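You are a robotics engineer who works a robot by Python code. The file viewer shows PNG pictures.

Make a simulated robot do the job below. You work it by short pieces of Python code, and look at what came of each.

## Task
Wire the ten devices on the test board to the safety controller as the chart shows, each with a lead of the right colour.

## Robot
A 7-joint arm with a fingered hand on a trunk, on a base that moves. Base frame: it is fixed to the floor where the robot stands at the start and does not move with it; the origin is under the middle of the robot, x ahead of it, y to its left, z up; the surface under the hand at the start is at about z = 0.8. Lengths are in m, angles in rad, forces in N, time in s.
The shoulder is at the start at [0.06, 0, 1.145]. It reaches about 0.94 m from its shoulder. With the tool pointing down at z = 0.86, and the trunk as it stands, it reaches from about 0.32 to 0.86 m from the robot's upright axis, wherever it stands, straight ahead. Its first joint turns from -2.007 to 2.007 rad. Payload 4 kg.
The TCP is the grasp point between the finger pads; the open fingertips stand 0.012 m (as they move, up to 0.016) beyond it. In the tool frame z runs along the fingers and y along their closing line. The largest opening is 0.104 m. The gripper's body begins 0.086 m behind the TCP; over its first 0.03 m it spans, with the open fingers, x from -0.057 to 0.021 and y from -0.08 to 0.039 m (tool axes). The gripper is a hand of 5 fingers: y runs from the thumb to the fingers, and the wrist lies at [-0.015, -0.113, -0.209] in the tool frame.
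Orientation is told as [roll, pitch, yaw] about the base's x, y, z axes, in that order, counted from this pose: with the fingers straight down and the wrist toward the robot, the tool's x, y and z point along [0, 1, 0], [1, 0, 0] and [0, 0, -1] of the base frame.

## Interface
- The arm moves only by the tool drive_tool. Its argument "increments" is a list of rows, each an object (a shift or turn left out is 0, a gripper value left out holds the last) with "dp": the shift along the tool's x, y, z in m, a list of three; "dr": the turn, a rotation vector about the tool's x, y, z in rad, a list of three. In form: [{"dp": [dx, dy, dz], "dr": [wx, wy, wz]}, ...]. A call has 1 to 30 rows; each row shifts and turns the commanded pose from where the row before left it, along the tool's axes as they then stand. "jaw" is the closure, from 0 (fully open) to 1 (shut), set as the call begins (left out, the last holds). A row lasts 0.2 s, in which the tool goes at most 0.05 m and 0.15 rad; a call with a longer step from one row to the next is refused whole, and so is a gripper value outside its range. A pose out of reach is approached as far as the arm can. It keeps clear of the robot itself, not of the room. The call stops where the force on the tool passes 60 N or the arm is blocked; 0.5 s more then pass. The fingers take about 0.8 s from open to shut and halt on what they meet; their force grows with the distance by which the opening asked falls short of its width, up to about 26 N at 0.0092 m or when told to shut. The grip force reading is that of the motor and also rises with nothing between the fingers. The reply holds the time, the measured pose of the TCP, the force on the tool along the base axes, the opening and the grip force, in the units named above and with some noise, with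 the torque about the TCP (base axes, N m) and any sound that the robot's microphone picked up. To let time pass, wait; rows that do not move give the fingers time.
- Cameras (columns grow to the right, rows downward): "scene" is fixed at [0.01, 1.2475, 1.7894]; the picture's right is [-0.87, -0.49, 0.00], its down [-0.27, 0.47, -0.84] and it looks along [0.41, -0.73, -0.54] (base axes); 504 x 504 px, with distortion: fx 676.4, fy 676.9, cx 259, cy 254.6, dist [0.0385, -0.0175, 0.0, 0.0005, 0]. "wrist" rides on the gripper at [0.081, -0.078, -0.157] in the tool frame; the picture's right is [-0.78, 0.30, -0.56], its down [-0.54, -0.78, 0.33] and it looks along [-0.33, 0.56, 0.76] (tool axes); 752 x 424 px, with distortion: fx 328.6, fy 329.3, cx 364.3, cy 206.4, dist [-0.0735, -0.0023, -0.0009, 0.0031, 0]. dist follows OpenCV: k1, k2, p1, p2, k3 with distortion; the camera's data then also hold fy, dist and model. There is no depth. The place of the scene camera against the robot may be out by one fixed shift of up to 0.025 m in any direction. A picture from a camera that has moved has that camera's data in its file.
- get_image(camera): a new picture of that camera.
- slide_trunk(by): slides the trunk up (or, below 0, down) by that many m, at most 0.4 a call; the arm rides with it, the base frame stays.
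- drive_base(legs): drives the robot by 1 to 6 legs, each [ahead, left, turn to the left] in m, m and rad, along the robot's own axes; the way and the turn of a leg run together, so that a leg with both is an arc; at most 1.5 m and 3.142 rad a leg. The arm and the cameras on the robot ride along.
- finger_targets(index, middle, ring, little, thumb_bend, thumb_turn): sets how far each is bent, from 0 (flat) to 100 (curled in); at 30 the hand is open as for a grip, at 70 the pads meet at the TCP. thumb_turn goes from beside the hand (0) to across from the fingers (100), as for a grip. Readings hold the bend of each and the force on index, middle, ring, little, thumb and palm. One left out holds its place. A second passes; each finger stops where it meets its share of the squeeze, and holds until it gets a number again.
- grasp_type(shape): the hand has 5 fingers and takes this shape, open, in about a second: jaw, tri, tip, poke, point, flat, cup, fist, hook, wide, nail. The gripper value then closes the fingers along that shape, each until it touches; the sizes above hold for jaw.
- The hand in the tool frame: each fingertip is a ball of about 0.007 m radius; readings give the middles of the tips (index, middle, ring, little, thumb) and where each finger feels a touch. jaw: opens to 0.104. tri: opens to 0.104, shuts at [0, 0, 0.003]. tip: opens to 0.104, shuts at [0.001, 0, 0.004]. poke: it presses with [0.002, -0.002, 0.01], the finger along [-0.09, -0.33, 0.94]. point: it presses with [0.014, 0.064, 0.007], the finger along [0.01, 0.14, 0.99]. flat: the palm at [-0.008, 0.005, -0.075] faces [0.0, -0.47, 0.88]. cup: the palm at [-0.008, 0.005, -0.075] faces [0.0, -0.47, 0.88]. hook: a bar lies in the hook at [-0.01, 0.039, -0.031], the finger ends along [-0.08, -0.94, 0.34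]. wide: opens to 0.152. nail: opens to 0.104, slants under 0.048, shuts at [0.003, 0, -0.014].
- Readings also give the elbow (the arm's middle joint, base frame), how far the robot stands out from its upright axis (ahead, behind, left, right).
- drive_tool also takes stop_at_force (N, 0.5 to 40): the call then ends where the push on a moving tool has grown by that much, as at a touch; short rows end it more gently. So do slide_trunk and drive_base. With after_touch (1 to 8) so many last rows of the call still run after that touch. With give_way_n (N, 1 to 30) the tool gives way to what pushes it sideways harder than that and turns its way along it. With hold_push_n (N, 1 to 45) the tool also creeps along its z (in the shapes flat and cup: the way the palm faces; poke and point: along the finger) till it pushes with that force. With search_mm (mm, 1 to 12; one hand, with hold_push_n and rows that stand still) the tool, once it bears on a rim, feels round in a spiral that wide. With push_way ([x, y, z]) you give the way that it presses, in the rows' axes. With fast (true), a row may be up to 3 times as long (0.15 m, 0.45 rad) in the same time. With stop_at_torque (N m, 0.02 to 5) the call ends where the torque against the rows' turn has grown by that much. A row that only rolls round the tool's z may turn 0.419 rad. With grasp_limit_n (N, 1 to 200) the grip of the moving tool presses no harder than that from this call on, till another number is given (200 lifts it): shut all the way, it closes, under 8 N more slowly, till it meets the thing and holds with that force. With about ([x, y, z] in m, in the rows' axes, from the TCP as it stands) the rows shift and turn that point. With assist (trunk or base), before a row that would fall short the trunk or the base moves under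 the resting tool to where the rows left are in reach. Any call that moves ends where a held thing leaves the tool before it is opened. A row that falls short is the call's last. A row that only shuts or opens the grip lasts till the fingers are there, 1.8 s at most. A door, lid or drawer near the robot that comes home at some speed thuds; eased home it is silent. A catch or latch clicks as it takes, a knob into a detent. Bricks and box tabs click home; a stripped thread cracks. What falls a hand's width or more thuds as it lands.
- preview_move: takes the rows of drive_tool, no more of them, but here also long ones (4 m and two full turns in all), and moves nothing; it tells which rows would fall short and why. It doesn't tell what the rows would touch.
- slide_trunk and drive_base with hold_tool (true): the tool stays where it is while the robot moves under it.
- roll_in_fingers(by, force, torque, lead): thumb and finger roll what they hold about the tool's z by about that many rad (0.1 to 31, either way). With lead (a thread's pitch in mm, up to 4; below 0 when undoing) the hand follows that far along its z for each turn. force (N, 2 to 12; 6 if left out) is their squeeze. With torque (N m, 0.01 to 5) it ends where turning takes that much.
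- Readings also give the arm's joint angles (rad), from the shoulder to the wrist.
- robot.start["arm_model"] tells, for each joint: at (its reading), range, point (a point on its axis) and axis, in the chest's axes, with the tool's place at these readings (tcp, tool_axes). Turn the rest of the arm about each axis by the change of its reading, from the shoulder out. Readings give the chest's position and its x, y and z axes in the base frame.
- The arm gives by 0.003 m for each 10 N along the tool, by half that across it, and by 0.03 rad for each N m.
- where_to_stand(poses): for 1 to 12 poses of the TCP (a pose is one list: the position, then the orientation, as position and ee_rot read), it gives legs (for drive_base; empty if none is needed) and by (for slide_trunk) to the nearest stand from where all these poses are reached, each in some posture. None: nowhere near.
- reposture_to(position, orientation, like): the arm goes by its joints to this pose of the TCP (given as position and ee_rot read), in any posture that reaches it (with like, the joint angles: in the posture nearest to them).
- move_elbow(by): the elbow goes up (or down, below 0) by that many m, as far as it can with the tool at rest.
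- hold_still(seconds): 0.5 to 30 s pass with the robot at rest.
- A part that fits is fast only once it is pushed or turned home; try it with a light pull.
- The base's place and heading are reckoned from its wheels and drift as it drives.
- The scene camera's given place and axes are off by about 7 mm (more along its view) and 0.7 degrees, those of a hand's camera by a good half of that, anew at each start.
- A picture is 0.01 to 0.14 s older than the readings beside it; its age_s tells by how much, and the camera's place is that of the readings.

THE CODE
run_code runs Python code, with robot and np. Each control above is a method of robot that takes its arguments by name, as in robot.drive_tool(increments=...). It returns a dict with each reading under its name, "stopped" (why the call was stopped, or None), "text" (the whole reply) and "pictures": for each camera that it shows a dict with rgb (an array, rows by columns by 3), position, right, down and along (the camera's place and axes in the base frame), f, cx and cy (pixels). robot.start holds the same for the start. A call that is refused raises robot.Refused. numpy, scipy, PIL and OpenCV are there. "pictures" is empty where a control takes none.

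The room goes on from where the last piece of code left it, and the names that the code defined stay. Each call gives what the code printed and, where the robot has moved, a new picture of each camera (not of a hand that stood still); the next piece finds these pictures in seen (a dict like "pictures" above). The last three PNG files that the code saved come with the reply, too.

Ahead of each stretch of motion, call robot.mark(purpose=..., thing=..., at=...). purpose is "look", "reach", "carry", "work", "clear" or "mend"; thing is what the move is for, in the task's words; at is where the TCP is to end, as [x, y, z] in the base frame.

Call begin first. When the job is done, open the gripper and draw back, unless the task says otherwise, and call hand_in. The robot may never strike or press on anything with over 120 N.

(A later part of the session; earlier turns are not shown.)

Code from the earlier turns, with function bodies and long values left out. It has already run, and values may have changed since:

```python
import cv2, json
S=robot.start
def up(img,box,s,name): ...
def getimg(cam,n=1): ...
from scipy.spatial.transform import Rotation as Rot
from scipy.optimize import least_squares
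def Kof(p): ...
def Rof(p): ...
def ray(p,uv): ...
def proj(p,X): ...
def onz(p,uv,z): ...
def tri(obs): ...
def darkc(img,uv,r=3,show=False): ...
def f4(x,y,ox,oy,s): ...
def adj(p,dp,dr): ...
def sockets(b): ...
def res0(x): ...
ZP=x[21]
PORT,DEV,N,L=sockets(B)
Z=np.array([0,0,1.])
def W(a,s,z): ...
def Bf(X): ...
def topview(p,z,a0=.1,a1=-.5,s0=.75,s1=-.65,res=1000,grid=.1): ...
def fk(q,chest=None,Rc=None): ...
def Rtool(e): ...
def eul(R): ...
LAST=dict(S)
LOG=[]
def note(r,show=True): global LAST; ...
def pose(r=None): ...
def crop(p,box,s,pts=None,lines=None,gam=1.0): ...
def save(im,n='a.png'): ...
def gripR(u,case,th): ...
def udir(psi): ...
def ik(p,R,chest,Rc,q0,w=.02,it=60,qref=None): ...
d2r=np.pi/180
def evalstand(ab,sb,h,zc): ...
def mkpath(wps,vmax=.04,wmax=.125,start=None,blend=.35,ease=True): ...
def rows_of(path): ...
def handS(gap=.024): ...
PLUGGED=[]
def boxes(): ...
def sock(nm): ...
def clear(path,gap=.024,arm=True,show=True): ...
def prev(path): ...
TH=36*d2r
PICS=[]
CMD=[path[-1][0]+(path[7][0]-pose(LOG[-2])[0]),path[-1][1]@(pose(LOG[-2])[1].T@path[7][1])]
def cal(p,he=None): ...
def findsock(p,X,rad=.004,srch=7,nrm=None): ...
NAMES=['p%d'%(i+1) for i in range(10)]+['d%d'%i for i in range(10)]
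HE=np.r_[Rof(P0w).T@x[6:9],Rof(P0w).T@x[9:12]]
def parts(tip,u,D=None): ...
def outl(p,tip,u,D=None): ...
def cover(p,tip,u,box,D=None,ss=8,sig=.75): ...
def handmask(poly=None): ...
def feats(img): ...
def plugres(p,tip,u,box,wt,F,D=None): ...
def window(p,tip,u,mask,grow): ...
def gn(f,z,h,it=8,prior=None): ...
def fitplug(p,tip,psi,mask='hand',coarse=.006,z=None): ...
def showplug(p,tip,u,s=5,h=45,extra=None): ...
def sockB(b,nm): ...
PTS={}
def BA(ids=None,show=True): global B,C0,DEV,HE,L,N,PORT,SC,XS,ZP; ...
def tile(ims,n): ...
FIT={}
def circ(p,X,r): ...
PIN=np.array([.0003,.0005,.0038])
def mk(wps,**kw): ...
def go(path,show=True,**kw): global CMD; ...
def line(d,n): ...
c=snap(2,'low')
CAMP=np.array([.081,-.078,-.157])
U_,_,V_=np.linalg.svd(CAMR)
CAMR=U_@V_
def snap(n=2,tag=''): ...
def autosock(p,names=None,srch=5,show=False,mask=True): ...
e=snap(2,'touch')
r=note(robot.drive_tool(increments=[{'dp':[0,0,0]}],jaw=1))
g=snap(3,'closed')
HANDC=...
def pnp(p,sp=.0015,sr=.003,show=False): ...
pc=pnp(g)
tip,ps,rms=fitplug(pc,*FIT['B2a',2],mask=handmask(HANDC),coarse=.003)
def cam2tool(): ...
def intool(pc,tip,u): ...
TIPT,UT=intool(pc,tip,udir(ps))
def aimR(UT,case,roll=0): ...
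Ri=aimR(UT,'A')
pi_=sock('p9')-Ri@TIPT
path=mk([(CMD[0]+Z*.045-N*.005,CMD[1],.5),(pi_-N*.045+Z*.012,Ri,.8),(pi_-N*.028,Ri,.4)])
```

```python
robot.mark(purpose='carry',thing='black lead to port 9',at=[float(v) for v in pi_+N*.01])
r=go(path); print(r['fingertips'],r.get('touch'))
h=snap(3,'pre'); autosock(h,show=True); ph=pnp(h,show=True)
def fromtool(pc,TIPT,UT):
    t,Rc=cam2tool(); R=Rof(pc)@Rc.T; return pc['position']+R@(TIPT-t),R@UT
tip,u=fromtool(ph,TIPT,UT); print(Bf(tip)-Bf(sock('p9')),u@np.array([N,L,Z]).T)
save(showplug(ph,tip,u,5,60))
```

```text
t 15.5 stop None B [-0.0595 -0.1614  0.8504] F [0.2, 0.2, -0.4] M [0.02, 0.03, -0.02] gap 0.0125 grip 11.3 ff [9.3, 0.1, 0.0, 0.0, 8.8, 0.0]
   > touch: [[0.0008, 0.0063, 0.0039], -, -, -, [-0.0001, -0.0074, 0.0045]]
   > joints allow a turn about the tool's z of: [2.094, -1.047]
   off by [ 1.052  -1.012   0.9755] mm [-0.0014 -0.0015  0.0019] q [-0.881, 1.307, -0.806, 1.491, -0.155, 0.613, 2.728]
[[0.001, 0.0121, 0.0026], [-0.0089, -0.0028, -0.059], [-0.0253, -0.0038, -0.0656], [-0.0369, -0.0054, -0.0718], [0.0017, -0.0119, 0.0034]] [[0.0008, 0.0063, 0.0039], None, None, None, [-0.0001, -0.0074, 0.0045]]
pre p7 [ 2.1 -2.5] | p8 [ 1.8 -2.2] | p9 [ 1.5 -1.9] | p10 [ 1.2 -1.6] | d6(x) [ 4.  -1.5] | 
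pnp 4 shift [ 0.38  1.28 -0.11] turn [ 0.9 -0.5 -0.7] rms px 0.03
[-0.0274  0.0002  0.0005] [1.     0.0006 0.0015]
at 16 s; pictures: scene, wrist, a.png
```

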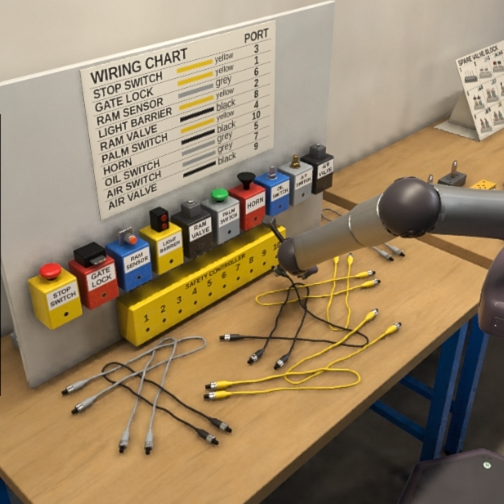

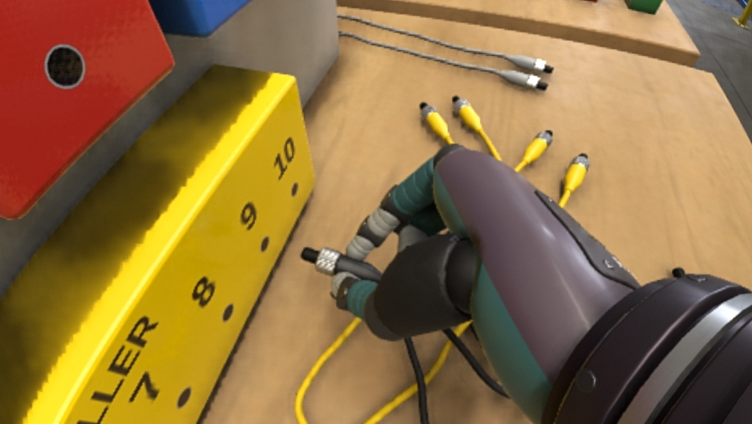

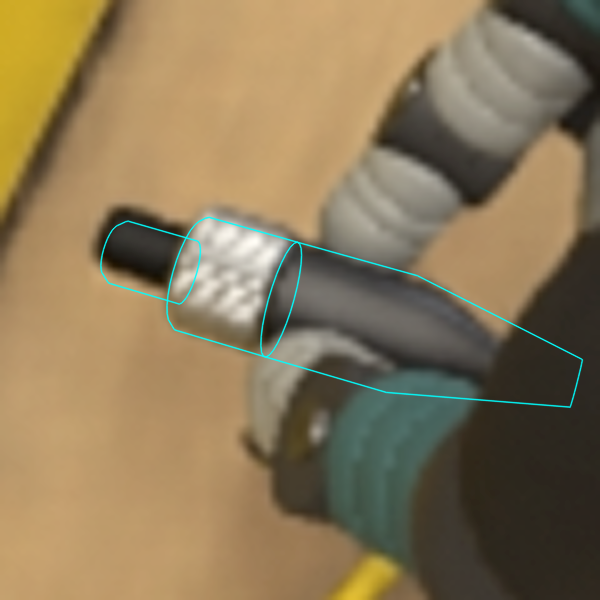

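```python
DIM=np.array([.0039,.010,.007,.012,.007,.016,.015])
MC=handmask(HANDC)
def fithand(pc,pin,u0,mask=None,sa=.0004,sl=.0004,sang=(.1,.1),w=12.,grow=3,init=None):
    """pin: pinch point on the plug's axis 29 mm behind its tip (world); returns tip,u,(shift,yaw,pitch),rms"""
    mask=MC if mask is None else mask
    l=np.cross(Z,u0); l/=np.linalg.norm(l); up_=np.cross(u0,l)
    def m(v):
        u=u0+l*v[3]+up_*v[4]; u/=np.linalg.norm(u); return pin+u0*v[0]+l*v[1]+up_*v[2]+u*.029,u
    v=np.zeros(5) if init is None else np.array(init,float)
    for g_ in(grow+3,grow):
        box,wt,F=window(pc,*m(v),mask,g_)
        v,rms=gn(lambda v:plugres(pc,*m(v),box,wt,F),v,[.0002,.0002,.0003,.01,.02],it=12,prior=lambda v:w*v/np.array([sa,sl,sl,sang[0],sang[1]]))
    return *m(v),v,rms
ims=[]
for P_,pc in((g,pnp(g)),(h,ph)):
    tip,u=fromtool(pc,TIPT,UT)
    for sa,sl,w in((.0001,.0001,40),(.0005,.0005,40),(.003,.0005,40),(.003,.003,12)):
        t2,u2,v,rms=fithand(pc,tip-u*.029,u,sa=sa,sl=sl,w=w); print(P_['tag'],sa,sl,v[:3]*1000,v[3:]/d2r,'tip shift',(t2-tip)@np.array([u,np.cross(Z,u),Z]).T*1000,round(rms,2))
    ims.append(showplug(pc,t2,u2,6,42))
save(tile(ims,2))
```

```text
closed 0.0001 0.0001 [-0.0203  0.0096 -0.0111] [0.7678 2.016 ] tip shift [-0.0408  0.3979  1.0086] 9.18
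closed 0.0005 0.0005 [-0.0722  0.1092 -0.0522] [0.6714 2.4348] tip shift [-0.1004  0.4486  1.1789] 9.16
closed 0.003 0.0005 [-0.0561  0.0626 -0.0916] [0.586  2.0458] tip shift [-0.0761  0.359   0.9431] 9.16
closed 0.003 0.003 [ 2.8871 -3.9997 -9.3988] [2.93   7.0556] tip shift [ 2.6327 -2.5297 -5.859 ] 9.01
pre 0.0001 0.0001 [ 0.0979 -0.0552  0.0503] [-1.5114  5.3522] tip shift [-0.0377 -0.8166  2.7465] 8.81
pre 0.0005 0.0005 [ 0.4204 -0.5819  0.2764] [-0.6461  3.9976] tip shift [ 0.3482 -0.9081  2.2953] 8.42
pre 0.003 0.0005 [ 0.5218 -0.5529  0.1917] [-0.9599  3.7492] tip shift [ 0.4559 -1.0376  2.0858] 8.38
pre 0.003 0.003 [  4.3813  -6.1542 -11.2859] [ 4.6267 13.6582] tip shift [ 3.5042 -3.8832 -4.5766] 7.92
at 16 s; pictures: a.png
```

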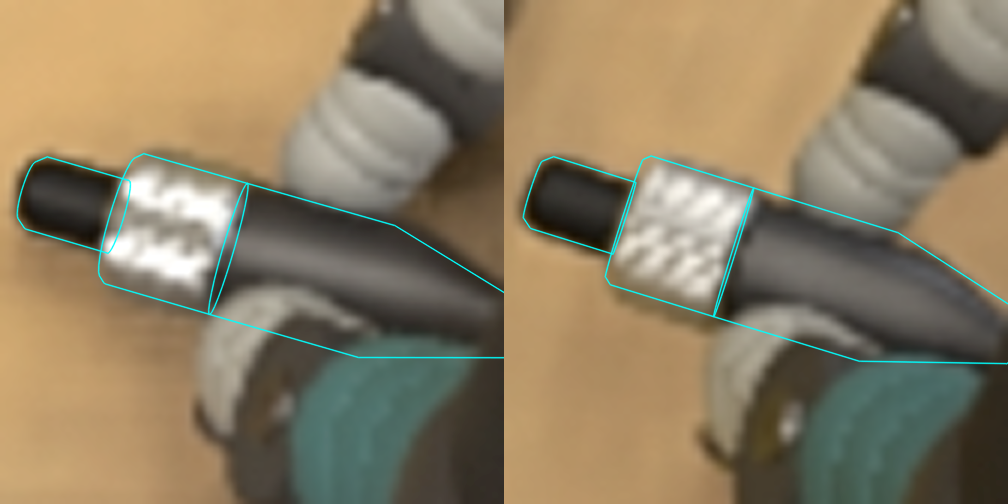

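```python
def reltool(p,TIPT,UT,**kw):
    pc=cal(p); tip,u=fromtool(pc,TIPT,UT); t2,u2,v,rms=fithand(pc,tip-u*.029,u,**kw); return *intool(pc,t2,u2),rms
kw=dict(sa=.0003,sl=.0003,w=40)
t0_,u0_,_=reltool(g,TIPT,UT,**kw); t1_,u1_,_=reltool(h,TIPT,UT,**kw)
T1=TIPT+t1_-t0_; U1=UT+u1_-u0_; U1/=np.linalg.norm(U1)
tip,u=fromtool(ph,T1,U1); print(Bf(tip)-Bf(sock('p9')),u@np.array([N,L,Z]).T)
def align(tip,u,target):
    """commanded pose that puts the tip on target with the axis along N"""
    ax=np.cross(u,N); dR=Rot.from_rotvec(ax).as_matrix()
    return target+dR@(CMD[0]-tip),dR@CMD[1]
tgt=align(tip,u,sock('p9')-N*.004)
r=go(mk([(*tgt,.25)])); k1=snap(3,'near'); autosock(k1,show=True); pk=pnp(k1,show=True)
tip,u=fromtool(pk,T1,U1); print(Bf(tip)-Bf(sock('p9')),u@np.array([N,L,Z]).T)
save(showplug(pk,tip,u,6,60))
```

```text
[-0.027  -0.001   0.0021] [ 0.9984 -0.0296  0.0479]
t 20.6 stop stopped in row 5: the held thing left the tool; the commanded pose is now the measured one B [-0.0372 -0.16    0.8503] F [-0.1, -0.2, -1.0] M [-0.01, 0.01, 0.04] gap 0.0 grip 1.5 ff [0.0, 0.0, 0.0, 0.0, 0.1, 0.0]
   > joints allow a turn about the tool's z of: [1.92, -1.047]
   > stopped in row 5: the held thing left the tool; the commanded pose is now the measured one
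   off by [0.1895 0.3079 1.344 ] mm [-0.0048 -0.0037 -0.0047] q [-0.801, 1.3, -0.778, 1.407, -0.164, 0.644, 2.641]
near p8(x) [-1.5  0.2] | p9(x) [-1.3  0.5] | p10(x) [-1.1  0.2] | d6(x) [-4.4  2.6] | 
[-0.0034  0.0004  0.0004] [ 1.     -0.0045  0.0009]
at 21 s; pictures: scene, wrist, a.png
```

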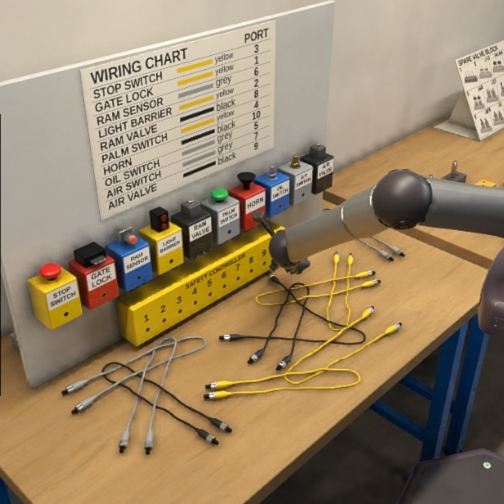

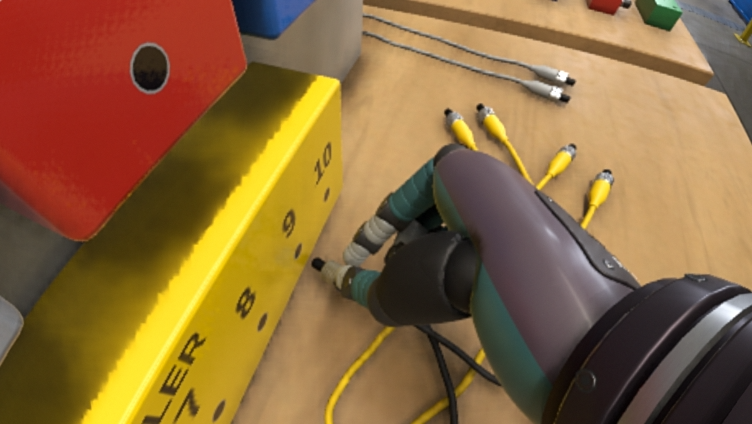

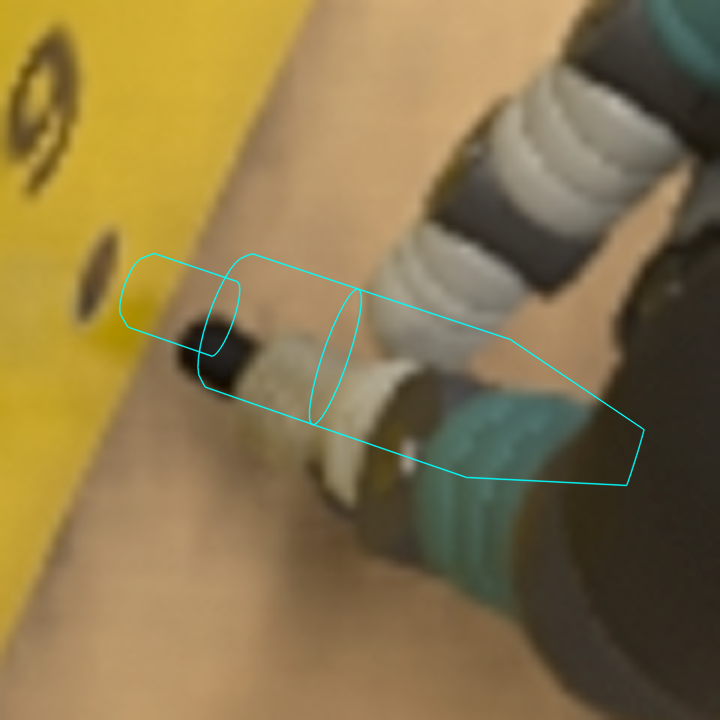

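```python
robot.mark(purpose='mend',thing='dropped plug of the black lead',at=[float(v) for v in W(-.04,-.16,.80)])
for l_ in LOG[-3:]: print(l_['t'],l_['bend'],l_['fingertips'],l_['finger_gap'])
r=note(robot.grasp_type(shape='nail')); print(r['bend'],r['fingertips'])
r=note(robot.drive_tool(increments=[{'dp':[0,0,0]}],jaw=.72)); print(r['bend'],r['fingertips'])
m1=snap(3,'nail'); pc=cal(m1); tp=m1['tips']@m1['Rt'].T+m1['tcp']
save(crop(pc,(280,180,450,350),6,proj(pc,tp),None,.75))
```

```text
12.2 [67.0, 94.0, 97.0, 98.0, 67.0, 100.0] [[0.001, 0.011, 0.003], [-0.0088, -0.0046, -0.0492], [-0.0241, -0.0068, -0.0579], [-0.0362, -0.0083, -0.0636], [0.0008, -0.0107, 0.0029]] 0.0121
15.5 [67.0, 100.0, 100.0, 100.0, 66.0, 100.0] [[0.001, 0.0121, 0.0026], [-0.0089, -0.0028, -0.059], [-0.0253, -0.0038, -0.0656], [-0.0369, -0.0054, -0.0718], [0.0017, -0.0119, 0.0034]] 0.0125
20.6 [67.0, 93.0, 95.0, 96.0, 70.0, 100.0] [[0.0009, 0.0088, 0.0047], [-0.0086, -0.0038, -0.0478], [-0.0251, -0.0076, -0.0558], [-0.0365, -0.0093, -0.062], [-0.0002, -0.0068, 0.003]] 0.0
t 21.5 stop None B [-0.0373 -0.1601  0.8503] F [0.1, -0.1, 0.0] M [0.0, 0.03, 0.02] gap 0.095 grip 0.0 ff [0.0, 0.0, 0.0, 0.0, 0.1, 0.0]
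[32.0, 93.0, 95.0, 96.0, 34.0, 98.0] [[0.0, 0.0551, 0.0031], [-0.0078, -0.0042, -0.0469], [-0.0254, -0.0069, -0.0552], [-0.0365, -0.0093, -0.062], [0.0003, -0.0579, 0.0024]]
t 23.4 stop None B [-0.0373 -0.1601  0.8503] F [0.2, 0.0, -0.2] M [0.01, -0.03, -0.02] gap 0.0283 grip 0.1 ff [0.1, 0.1, 0.0, 0.0, 0.1, 0.0]
   > mean force: [-0.12, -0.15, -0.04]
   > joints allow a turn about the tool's z of: [1.92, -1.047]
[70.0, 93.0, 95.0, 96.0, 50.0, 100.0] [[0.001, 0.0218, -0.0132], [-0.0088, -0.0039, -0.0471], [-0.0254, -0.0069, -0.0552], [-0.0365, -0.0093, -0.062], [0.0019, -0.0221, -0.0151]]
at 23 s; pictures: scene, wrist, a.png
```

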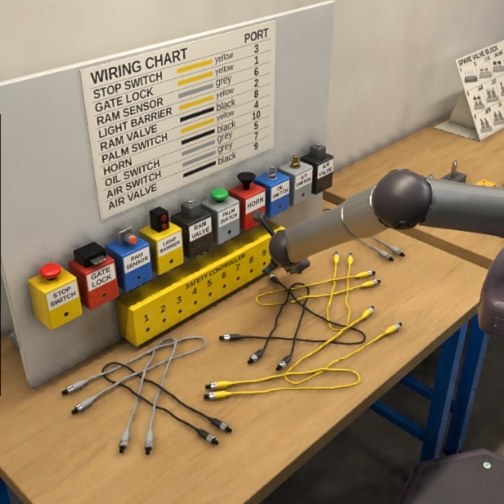

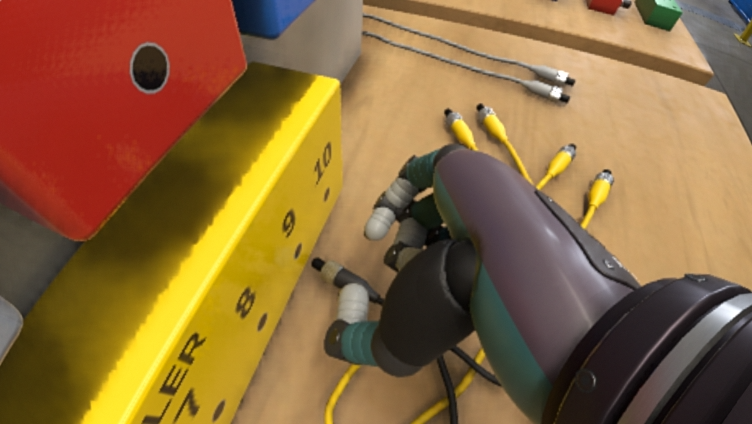

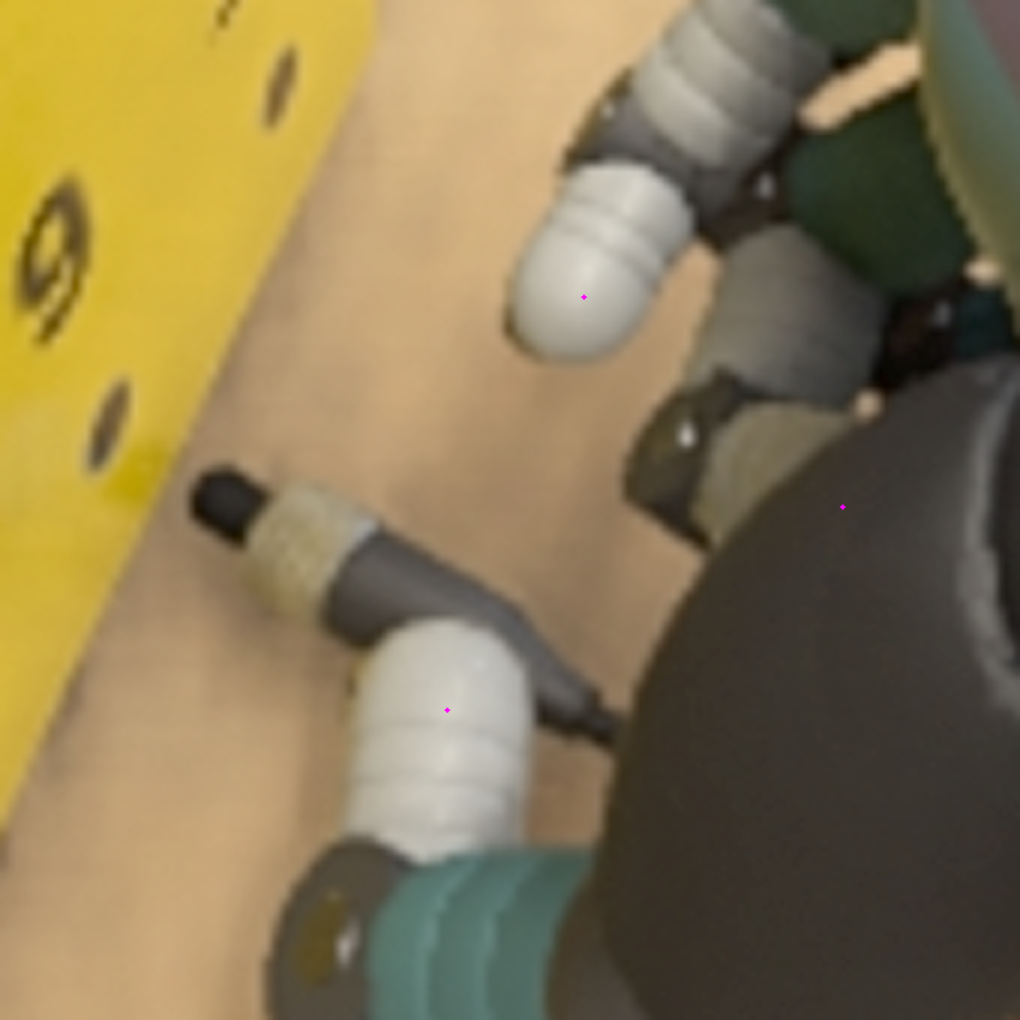

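```python
def cam_tool():
    t,Rc=cam2tool(); q=dict(m1); q['position']=t; q['right'],q['down'],q['along']=Rc.T; return q
ct=cam_tool()
def onx(uv,xx):
    o,d=ray(ct,uv); return o+d*(xx-o[0])/d[0]
for nm,uv,xx in [('mid DIP side',f4(685,455,280,180,6),-.002),('mid DIP outer',f4(628,480,280,180,6),-.007),('mid PIP side',f4(765,190,280,180,6),-.001),('idx tip',f4(580,295,280,180,6),.001),('idx DIP side',f4(620,125,280,180,6),.008),('th tip',f4(442,695,280,180,6),.002),('th IP side',f4(335,935,280,180,6),.011)]:
    print(nm,onx(uv,xx))
autosock(m1,show=True)
for nm in('p8','p9','p10'): print(findsock(cal(m1),sock(nm),rad=.0045,srch=3))
pc=cal(m1); t_=onz(pc,f4(205,490,280,180,6),ZP); e_=onz(pc,f4(590,710,280,180,6),ZP); print(Bf(t_),Bf(e_))
dd=Bf(t_)-Bf(e_); ps=np.arctan2(dd[1],dd[0])
MN=handmask(np.array([(337,290),(345,282),(364,283),(371,296),(380,290),(384,255),(362,236),(372,205),(405,160),(448,142),(490,152),(640,280),(752,280),(752,424),(400,380),(322,350)]))
tip,ps,rms=fitplug(pc,t_,ps,mask=MN,coarse=.003); print(Bf(tip),ps/d2r,rms)
save(showplug(pc,tip,udir(ps),5,50))
```

```text
mid DIP side [-0.002   0.0004 -0.0337]
mid DIP outer [-0.007   0.0046 -0.0178]
mid PIP side [-0.001   0.027  -0.0361]
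idx tip [ 0.001   0.0223 -0.0124]
idx DIP side [ 0.008   0.0344 -0.0224]
th tip [ 0.002  -0.0206 -0.0136]
th IP side [ 0.011  -0.0456 -0.0269]
nail p8(x) [-1.3  0.2] | p9(x) [-1.2  0.4] | p10(x) [-1.   0.2] | d6(x) [-3.9  2.8] | 
(array([261.8545, 321.6126]), np.float64(98.99166098135794), np.float64(2.027900339816047), np.float64(1.048374030027755), np.float32(0.72904843))
(array([297.5248, 250.7644]), np.float64(100.12453546653902), np.float64(2.4318554454635217), np.float64(1.0321107368911633), np.float32(0.6113469))
(array([326.245 , 194.1575]), np.float64(90.32678795814637), np.float64(1.4689545707818792), np.float64(1.0257912619187852), np.float32(0.809074))
[-0.0012 -0.1717  0.8082] [-0.053  -0.1613  0.8082]
[-0.0004 -0.1718  0.8082] -11.879468792303456 4.697869012798679
at 23 s; pictures: a.png
```

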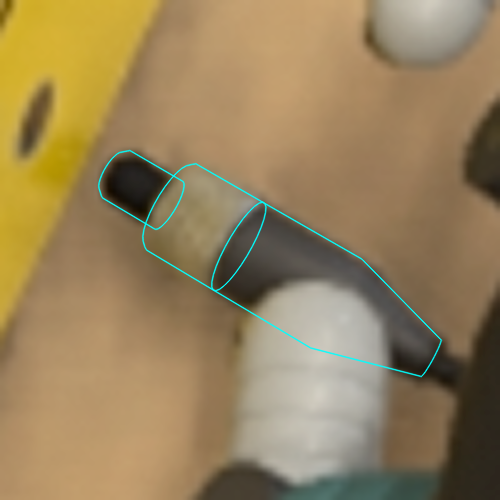

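```python
def autosock(p,names=None,srch=4,show=False,mask=True):
    pc=cal(p); p['obs']={}; s=''; hm=cv2.dilate(handmask().astype(np.uint8),np.ones((13,13)))
    for nm in names or NAMES:
        if nm in('d4','d9') or nm in PLUGGED: continue
        X=sock(nm); d=X-pc['position']; dist=np.linalg.norm(d); d/=dist
        if d@pc['along']<.55 or d@N<.15 or dist<.13: continue
        c_=proj(pc,X)[0]
        if not(0<c_[0]<751 and 0<c_[1]<423) or (mask and hm[int(c_[1]),int(c_[0])]): continue
        f=findsock(pc,X,rad=.0045,srch=srch)
        if f is None: continue
        ok=f[1]>25 and .85<f[3]<1.15 and f[2]<.04*f[1]
        s+='%s%s %s | '%(nm,'' if ok else '(x)',(f[0]-c_).round(1))
        if ok: p['obs'][nm]=f[0]
    if show: print(p['tag'],s)
    return p['obs']
autosock(m1,show=True); pc=pnp(m1,show=True); tip,ps,rms=fitplug(pc,tip,ps,mask=MN,coarse=0); print(Bf(tip),ps/d2r)
off=pc['position']-cal(m1)['position']
def pickR(u,case,th=None,roll=5*d2r):
    # roll lowers the index side
    R=gripR(u,case,TH if th is None else th); return Rot.from_rotvec(u*roll*(1 if case=='A' else -1)).as_matrix()@R
Rg=pickR(udir(ps+4*d2r),'A'); print('index lower by',(Rg@np.array([0,.025,0]))[2])
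pg=tip-udir(ps)*.029-Rg@PIN-off
note(robot.grasp_type(shape='tip'),False)
path=mk([(pg+Z*.025,Rg,.3),(pg+Z*.007,Rg,.2)]); clear(path)
go(path,jaw=.76)
r=go(line(-Z*.012,10),stop_at_force=2.); print(r['fingertips'])
e2=snap(1,'touch'); save(crop(e2,(285,205,415,335),4,gam=.8))
```

```text
nail p8 [-1.3  0.2] | p9 [-1.2  0.4] | p10 [-1.   0.2] | 
pnp 3 shift [-0.62 -0.41  0.2 ] turn [0.3 0.3 0.4] rms px 0.07
[-0.001  -0.1722  0.8082] -11.873195482149402
index lower by -0.002178893568691456
rows 10 near(d,row,sphere/52): {'ctrl': (0.019, 7, 0), 'dev': (0.02, 7, 50), 'table': (0.006, 10, 7)} ik 0.0 q [-0.66  1.31 -0.59  1.3  -0.33  0.73  2.93]
t 26.8 stop None B [-0.0302 -0.1651  0.818 ] F [0.1, 0.6, -0.7] M [0.01, -0.03, 0.01] gap 0.0246 grip 0.1 ff [0.0, 0.0, 0.0, 0.1, 0.0, 0.0]
   > joints allow a turn about the tool's z of: [1.745, -1.047]
   off by [0.9431 0.1481 0.0542] mm [-0.0066  0.0031 -0.0002] q [-0.749, 1.382, -0.759, 1.3, -0.068, 0.712, 2.759]
t 28.6 stop stopped in row 6: the force on the tool changed by as much as was asked; the commanded pose now lies on the row's line, as far along as the tool got B [-0.0302 -0.165   0.8134] F [0.4, 0.5, 1.4] M [0.0, -0.01, 0.04] gap 0.0251 grip 0.2 ff [1.0, 0.1, 0.1, 0.0, 0.0, 0.0]
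   > touch: [[-0.0056, 0.02, 0.0117], -, -, -, -]
   > joints allow a turn about the tool's z of: [1.745, -1.047]
   > stopped in row 6: the force on the tool changed by as much as was asked; the commanded pose now lies on the row's line, as far along as the tool got
   off by [1.0143 0.2703 7.4542] mm [-0.0066  0.0031  0.0018] q [-0.749, 1.391, -0.757, 1.297, -0.065, 0.71, 2.763]
[[0.0002, 0.0196, 0.0044], [-0.009, -0.0027, -0.0474], [-0.0254, -0.0069, -0.0552], [-0.036, -0.0083, -0.0621], [0.0002, -0.0208, 0.0022]]
at 29 s; pictures: scene, wrist, a.png
```

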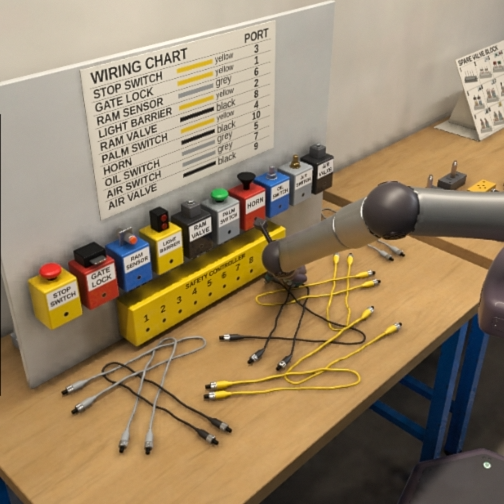

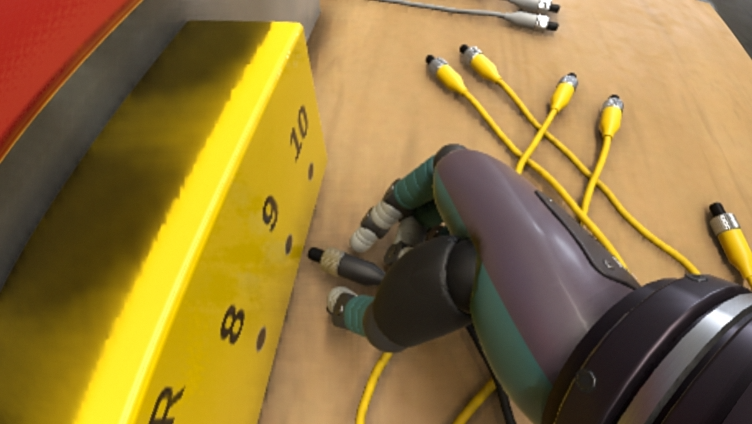

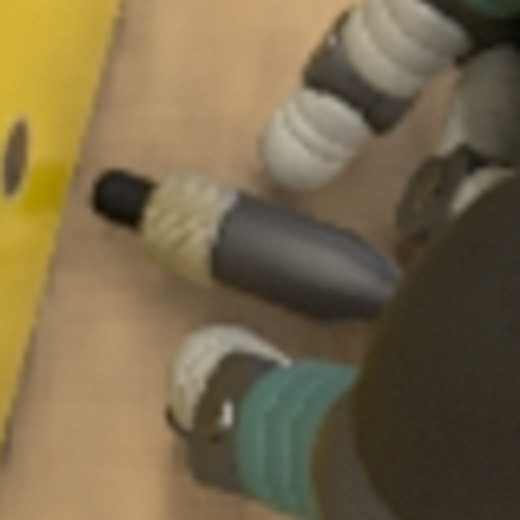

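```python
R1=pickR(udir(ps+4*d2r),'A',roll=1*d2r)
go(mk([(CMD[0]-Z*.0012,R1,.3)],ease=False))
dn=[float(v) for v in CMD[1].T@(-Z)]
r=note(robot.drive_tool(increments=[{'dp':[0,0,0]}]*6,jaw=1,grasp_limit_n=6,hold_push_n=3,push_way=dn)); print(r['fingertips'],r['bend']); CMD=list(pose())
r=go(line(Z*.008,2)); print(r['fingertips'],r['bend'])
ims=[]
for i in range(4):
    p=snap(1,'t'); ims.append(crop(p,(295,220,395,320),4,gam=.8))
    r=note(robot.hold_still(seconds=1.5)); print(r['fingertips'][0],r['fingertips'][4],r['bend'])
    if r['finger_gap']<.005: break
p=snap(1,'t'); ims.append(crop(p,(295,220,395,320),4,gam=.8))
save(tile(ims,3))
```

```text
t 29.5 stop None B [-0.0312 -0.1652  0.8125] F [0.8, 0.7, 1.6] M [-0.06, 0.01, -0.02] gap 0.0241 grip 0.1 ff [2.3, 0.0, 0.1, 0.0, 0.0, 0.0]
   > touch: [[-0.0045, 0.0202, 0.0111], -, -, -, -]
   > joints allow a turn about the tool's z of: [1.571, -1.047]
   off by [-0.9925 -0.158   0.3   ] mm [ 0.0066 -0.0013  0.0028] q [-0.759, 1.422, -0.773, 1.26, -0.079, 0.766, 2.766]
t 31.7 stop None B [-0.0304 -0.1661  0.8117] F [0.0, -0.5, 3.6] M [-0.04, 0.01, 0.0] gap 0.0091 grip 6.0 ff [9.1, 0.0, 0.1, 0.1, 6.3, 0.0]
   > mean force: [-0.58, 0.08, 2.65]
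   > touch: [[-0.0018, 0.009, 0.0072], -, -, -, [0.0005, -0.0096, 0.003]]
   > joints allow a turn about the tool's z of: [1.571, -1.047]
[[0.001, 0.0104, 0.0034], [-0.0093, -0.0032, -0.0585], [-0.0249, -0.0047, -0.064], [-0.0368, -0.0057, -0.0697], [0.0, -0.015, 0.0032]] [66.0, 100.0, 100.0, 100.0, 65.0, 100.0]
t 32.7 stop None B [-0.0311 -0.166   0.8175] F [0.7, 0.9, 0.1] M [-0.01, 0.04, -0.03] gap 0.0097 grip 3.1 ff [2.6, 0.0, 0.0, 0.0, 2.8, 0.0]
   > touch: [[0.0018, 0.006, 0.0052], -, -, -, [0.0007, -0.0092, 0.0013]]
   > joints allow a turn about the tool's z of: [1.571, -1.047]
   off by [-0.7533  0.1118 -2.2   ] mm [ 0.0035  0.0007 -0.001 ] q [-0.761, 1.408, -0.777, 1.271, -0.08, 0.766, 2.758]
[[0.0009, 0.0117, 0.0055], [-0.0088, -0.0028, -0.055], [-0.0251, -0.0063, -0.0621], [-0.0353, -0.0073, -0.0682], [0.0, -0.015, 0.0032]] [65.0, 98.0, 99.0, 100.0, 65.0, 100.0]
t 34.2 stop None B [-0.0311 -0.166   0.8177] F [-1.6, 0.6, -0.7] M [0.02, 0.01, 0.0] gap 0.0096 grip 3.3 ff [2.9, 0.0, 0.0, 0.0, 2.7, 0.0]
   > mean force: [-0.41, 0.11, -0.22]
   > touch: [[0.0008, 0.006, 0.0053], -, -, -, [-0.0008, -0.0092, 0.002]]
[0.0013, 0.0117, 0.0045] [0.0, -0.015, 0.0032] [65.0, 97.0, 99.0, 100.0, 65.0, 100.0]
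t 35.7 stop None B [-0.0311 -0.166   0.8177] F [-0.4, 0.7, -0.9] M [0.0, 0.03, 0.01] gap 0.0094 grip 3.1 ff [2.9, 0.0, 0.0, 0.0, 2.9, 0.0]
   > mean force: [-0.53, 0.36, -0.15]
   > touch: [[0.0011, 0.0066, 0.0048], -, -, -, [-0.0001, -0.0092, 0.003]]
[0.001, 0.0127, 0.0061] [0.0, -0.015, 0.0032] [65.0, 97.0, 99.0, 100.0, 65.0, 100.0]
t 37.2 stop None B [-0.0311 -0.166   0.8177] F [-1.2, 0.4, -0.2] M [-0.04, -0.01, 0.02] gap 0.0094 grip 2.5 ff [3.1, 0.2, 0.1, 0.0, 2.9, 0.1]
   > mean force: [-0.55, 0.13, -0.26]
   > touch: [[0.0006, 0.0057, 0.0044], -, -, -, [-0.0004, -0.0083, 0.0032]]
[0.001, 0.0127, 0.0061] [0.0, -0.015, 0.0032] [65.0, 97.0, 99.0, 100.0, 65.0, 100.0]
t 38.7 stop None B [-0.0313 -0.1659  0.8177] F [-0.9, 0.7, -0.9] M [0.02, -0.03, 0.02] gap 0.0088 grip 2.9 ff [3.2, 0.0, 0.0, 0.0, 3.1, 0.0]
   > mean force: [-0.93, 0.6, -0.25]
   > touch: [[0.001, 0.0058, 0.0048], -, -, -, [-0.0003, -0.0074, 0.0033]]
[0.001, 0.0127, 0.0061] [0.0008, -0.015, 0.0026] [65.0, 97.0, 99.0, 100.0, 65.0, 100.0]
at 39 s; pictures: scene, wrist, a.png
```

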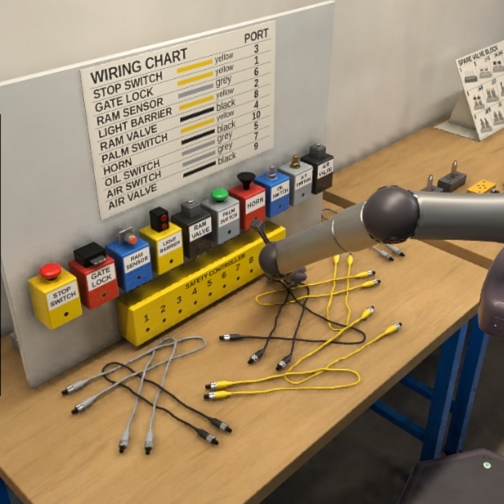

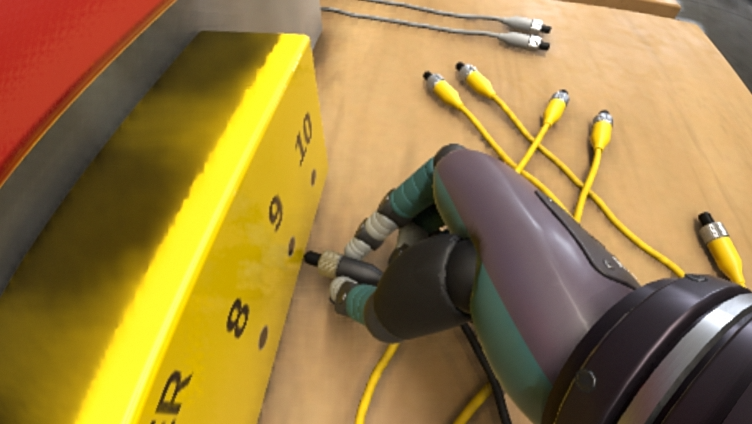

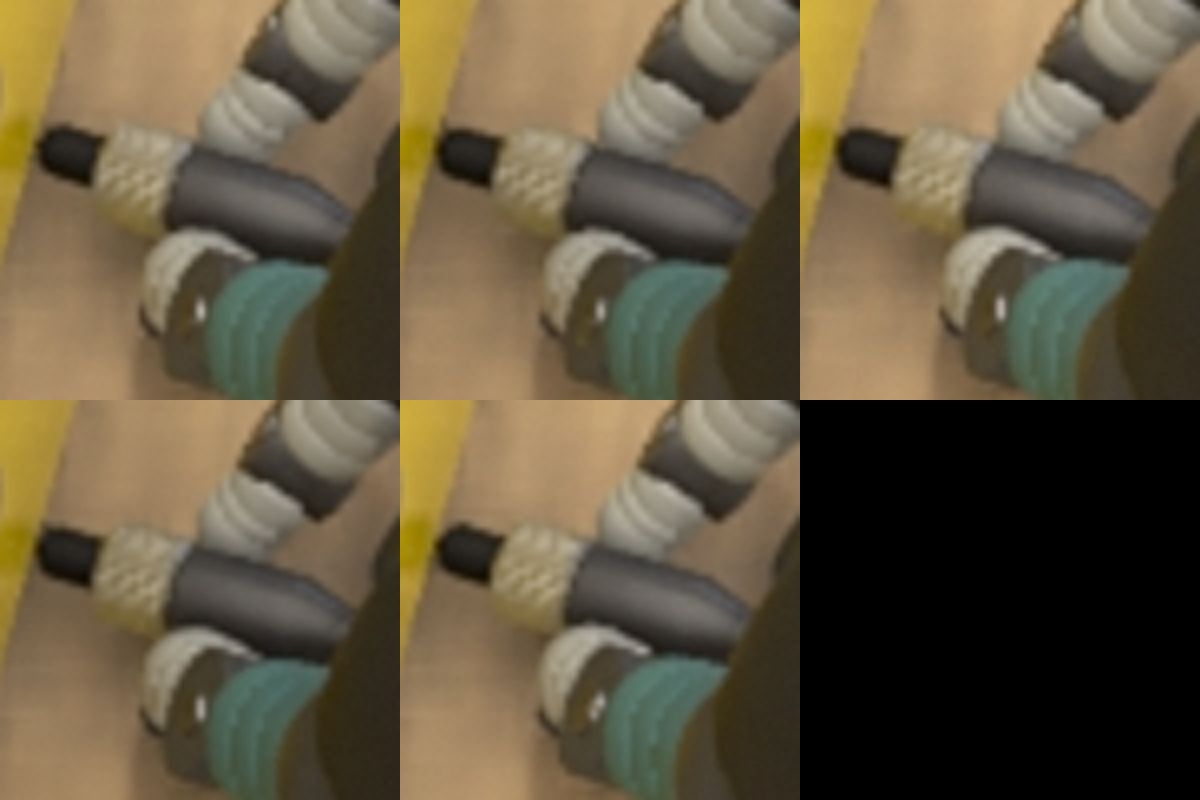

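```python
fr=PICS[-5:]
def track(p0,p1,box,mode=cv2.MOTION_EUCLIDEAN,mask=None):
    a_=cv2.cvtColor(p0['rgb'],cv2.COLOR_RGB2GRAY).astype(np.float32); b_=cv2.cvtColor(p1['rgb'],cv2.COLOR_RGB2GRAY).astype(np.float32)
    x0,y0,x1,y1=box; M=np.array([[1,0,x0],[0,1,y0]],np.float32)
    cc,M=cv2.findTransformECC(a_[y0:y1,x0:x1],b_,M,mode,(3,100,1e-6),None,3); c_=np.array([(x1-x0)/2,(y1-y0)/2,1])
    return (M@c_-c_[:2]-[x0,y0]).round(2)
for p in fr[1:]:
    print('pin',track(fr[0],p,(306,248,322,268),cv2.MOTION_TRANSLATION),'nut',track(fr[0],p,(322,253,340,272),cv2.MOTION_TRANSLATION),'tail',track(fr[0],p,(356,260,378,277),cv2.MOTION_TRANSLATION),'idx',track(fr[0],p,(350,228,375,254),cv2.MOTION_TRANSLATION),'thumb',track(fr[0],p,(329,278,355,305),cv2.MOTION_TRANSLATION))
for p in(fr[0],fr[-1]): t_,u_,rms=reltool(p,TIPT,UT,sa=.002,sl=.0007,w=40); print(t_,u_,t_-u_*.029,rms)
print(TIPT,UT,t0_,u0_)
```

```text
pin [-0.23  0.62] nut [-0.45  0.4 ] tail [-0.21  0.05] idx [-0.71  0.17] thumb [0.1  0.33]
pin [-0.12  0.55] nut [-0.44  0.54] tail [-0.04 -0.25] idx [-0.66  0.05] thumb [ 0.04 -0.3 ]
pin [-0.15  0.54] nut [-0.45  0.59] tail [ 0.05 -0.18] idx [-0.67  0.06] thumb [ 0.01 -0.29]
pin [-0.26 -0.15] nut [-0.55  0.67] tail [ 0.01 -0.29] idx [-0.77 -0.04] thumb [-0.85 -0.92]
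[ 0.0225 -0.      0.0222] [ 0.7899 -0.0065  0.6133] [-0.0005  0.0002  0.0044] 6.09457252482505
[0.0223 0.0003 0.0228] [0.7768 0.0054 0.6297] [-0.0003  0.0001  0.0046] 5.6879069722262265
[ 0.0239 -0.0002  0.0224] [0.8067 0.0025 0.5909] [ 0.0244 -0.0005  0.0216] [ 0.8265 -0.0086  0.5628]
at 39 s; pictures: none, as the robot has not moved
```

```python
p=fr[-1]; autosock(p,show=True); pc=pnp(p,show=True)
t_,u_,rms=reltool(p,TIPT,UT,sa=.002,sl=.0007,w=40)
T1,U1=t_,u_
tip,u=fromtool(pc,T1,U1); print(Bf(tip),u@np.array([N,L,Z]).T)
tgt=align(tip,u,sock('p9')-N*.012)
robot.mark(purpose='carry',thing='black lead to port 9',at=[float(v) for v in tgt[0]+N*.022])
path=mk([(CMD[0]-N*.01+Z*.008,CMD[1],.3),(*tgt,.3)]); clear(path,.012); r=go(path)
k1=snap(1,'near'); autosock(k1,show=True); pk=pnp(k1,show=True)
t_,u_,rms=reltool(k1,T1,U1,sa=.0005,sl=.0003,w=40); print(t_,u_,rms)
tip,u=fromtool(pk,t_,u_); print(Bf(tip)-Bf(sock('p9')),u@np.array([N,L,Z]).T)
save(np.concatenate([showplug(pk,tip,u,5,60),crop(k1,(270,205,390,325),5,gam=.8)],1))
```

```text
t p8 [-2.5 -2.6] | p9(x) [-2.3 -1.7] | p10 [-2.1 -1.9] | 
pnp 2 shift [-1.17  0.76 -0.34] turn [ 1.   0.5 -1.2] rms px 0.01
[-0.0001 -0.1701  0.8127] [ 0.9885 -0.1399 -0.0567]
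rows 8 near(d,row,sphere/52): {'ctrl': (0.019, 0, 0), 'dev': (0.018, 0, 50), 'table': (0.009, 0, 7)} ik 0.0 q [-0.8   1.27 -0.71  1.46 -0.38  0.6   2.92]
t 40.8 stop None B [-0.0423 -0.1604  0.8496] F [-0.2, 0.6, -0.9] M [0.02, -0.02, 0.0] gap 0.0081 grip 3.1 ff [2.9, 0.1, 0.1, 0.0, 3.3, 0.1]
   > touch: [[0.001, 0.0058, 0.0049], -, -, -, [0.0, -0.0076, 0.0026]]
   > joints allow a turn about the tool's z of: [3.84, -0.873]
   off by [ 0.5839  0.0291 -1.2266] mm [-0.0008 -0.0044 -0.0004] q [-0.89, 1.358, -0.869, 1.468, -0.061, 0.565, 2.707]
near p8 [ 0.1 -1.6] | p9 [ 0.  -1.2] | p10 [-0.  -1.1] | 
pnp 3 shift [-0.33  0.64  0.08] turn [ 0.9 -0.   0.1] rms px 0.05
[0.0237 0.0014 0.0208] [0.8257 0.0361 0.5629] 9.297059931725581
[-0.0116 -0.0011  0.0037] [ 0.9956 -0.0335  0.0874]
at 41 s; pictures: scene, wrist, a.png
```

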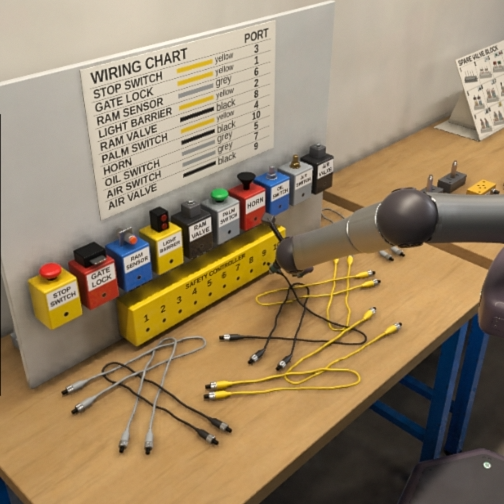

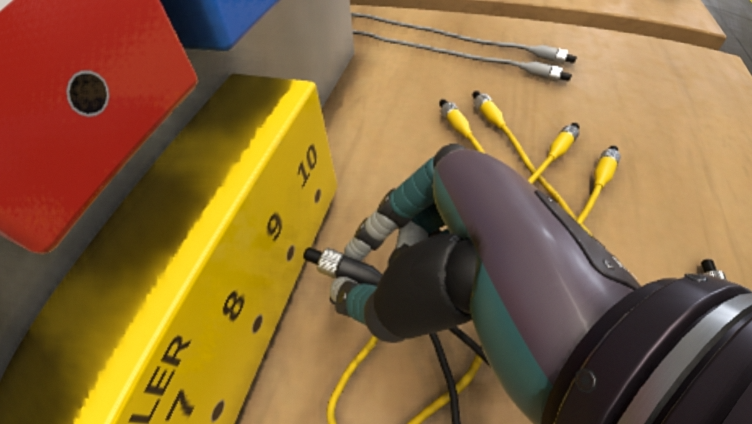

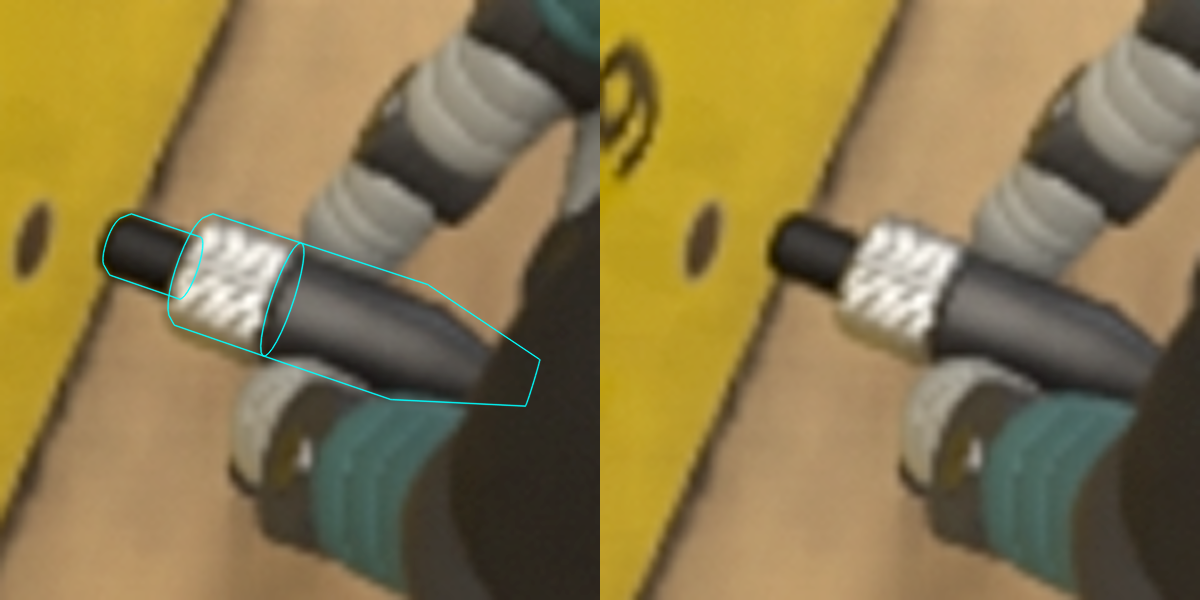

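```python
def polymask(*ps):
    m=np.zeros((424,752),np.uint8)
    for q in ps: cv2.fillPoly(m,[np.round(np.array(q)*8).astype(np.int32)],1,8,3)
    return m>0
THUMBC=[(327,292),(329,281),(334,275),(343,274),(353,278),(358,282),(376,281),(380,274),(383,262),(380,245),(400,215),(460,200),(752,280),(752,424),(365,424),(325,310)]
INDEXC=[(341,258),(341,246),(356,222),(372,204),(400,200),(396,228),(380,250),(370,252),(362,265),(352,262)]
MC=polymask(THUMBC,INDEXC)
def plugres(p,tip,u,box,wt,F,D=None,full=False):
    cs=cover(p,tip,u,box,D); bg=1-sum(cs); x0,y0,x1,y1=box; yy,xx=np.mgrid[y0:y1,x0:x1].astype(float)
    a_,b_=proj(p,np.array([tip-u*.005,tip-u*.03])); d=(b_-a_)/np.linalg.norm(b_-a_); al=((xx-a_[0])*d[0]+(yy-a_[1])*d[1])/np.linalg.norm(b_-a_)
    cr=((xx-a_[0])*-d[1]+(yy-a_[1])*d[0])/(p['f']*.007/np.linalg.norm(tip-p['position'])); cr=np.clip(cr,-1.05,1.05)
    cols=cs+[bg,bg*al,bg*cr,bg*al*al]
    for c_ in cs[1:]: cols+=[c_*cr,c_*cr**2]
    A=np.stack(cols,-1).reshape(-1,len(cols))*wt.reshape(-1,1); Y=F.reshape(-1,2)*wt.reshape(-1,1)
    co=np.linalg.solve(A.T@A+1e-2*np.eye(len(cols)),A.T@Y)
    if full: return (A@co).reshape(F.shape)
    return (A@co-Y)[wt.ravel()>0].ravel()
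# dimensions from close views on the table
for k,P_,init,msk in [('B2a',e,FIT['B2a',2],handmask()),('B2b',e,FIT['B2b',2],handmask()),('B2a',c,FIT['B2a',2],handmask()),('B2b',c,FIT['B2b',2],handmask())]:
    pc=pnp(P_); tip,ps,rms=fitplug(pc,*init,mask=msk,coarse=.003); box,wt,F=window(pc,tip,udir(ps),msk,3)
    z,rms=gn(lambda v:plugres(pc,tip+N*v[0]+L*v[1],udir(v[2]),box,wt,F,v[3:]),np.r_[0,0,ps,DIM],[.0002,.0002,.01]+[.0002]*7,it=15)
    print(k,z[3:]*1000,round(rms,2))
ims=[]
for P_ in (g,fr[0],fr[-1],k1):
    for sa,sl in((.002,.0004),(.002,.002)):
        t_,u_,rms=reltool(P_,TIPT,UT,sa=sa,sl=sl,w=20); print(P_['tag'],'tip',t_*1000,'yaw',round(u_[1]/d2r,1),'tilt',round(np.arctan2(u_[2],u_[0])/d2r,1),'pin',(t_-u_*.029)*1000,round(rms,2))
    pc=cal(P_); q=dict(pc); q['rgb']=(P_['rgb']*np.where(MC,.6,1)[...,None]).astype(np.uint8); ims.append(showplug(q,*fromtool(pc,t_,u_),5,45))
save(tile(ims,2))
```

```text
B2a [ 3.8966 10.9103  7.391  10.9349  6.6568 18.2596  9.5801] 5.71
B2b [ 3.9066 10.8236  7.4526 11.386   6.7971 16.9829 15.8386] 5.91
B2a [ 3.9119 10.671   7.1501 11.1003  6.5708 17.3233 11.6917] 5.48
B2b [ 3.8992 11.0729  7.4626 11.2249  6.7964 16.709  16.4143] 5.8
closed tip [24.6005 -0.6732 21.2852] yaw -1.2 tilt 33.8 pin [ 0.5088 -0.0627  5.1539] 7.52
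closed tip [24.9431 -1.0656 20.3731] yaw -1.2 tilt 34.0 pin [ 0.9124 -0.4466  4.1514] 7.53
t tip [22.5108  0.0357 22.0943] yaw 1.4 tilt 37.0 pin [-0.646  -0.6752  4.6514] 4.42
t tip [22.6554 -0.1788 21.5388] yaw 1.8 tilt 37.2 pin [-0.4252 -1.0712  4.0034] 4.44
t tip [22.3158  0.3539 22.7639] yaw 1.6 tilt 38.4 pin [-0.4084 -0.4794  4.7663] 4.4
t tip [22.2415  0.4787 23.1184] yaw 1.5 tilt 37.9 pin [-0.622  -0.2606  5.2939] 4.37
near tip [24.0854  1.1352 20.1027] yaw 3.5 tilt 32.2 pin [-0.4193 -0.6523  4.6973] 6.59
near tip [24.4086  0.6015 18.7561] yaw 4.3 tilt 33.1 pin [ 0.1731 -1.594   2.982 ] 6.55
at 41 s; pictures: a.png
```

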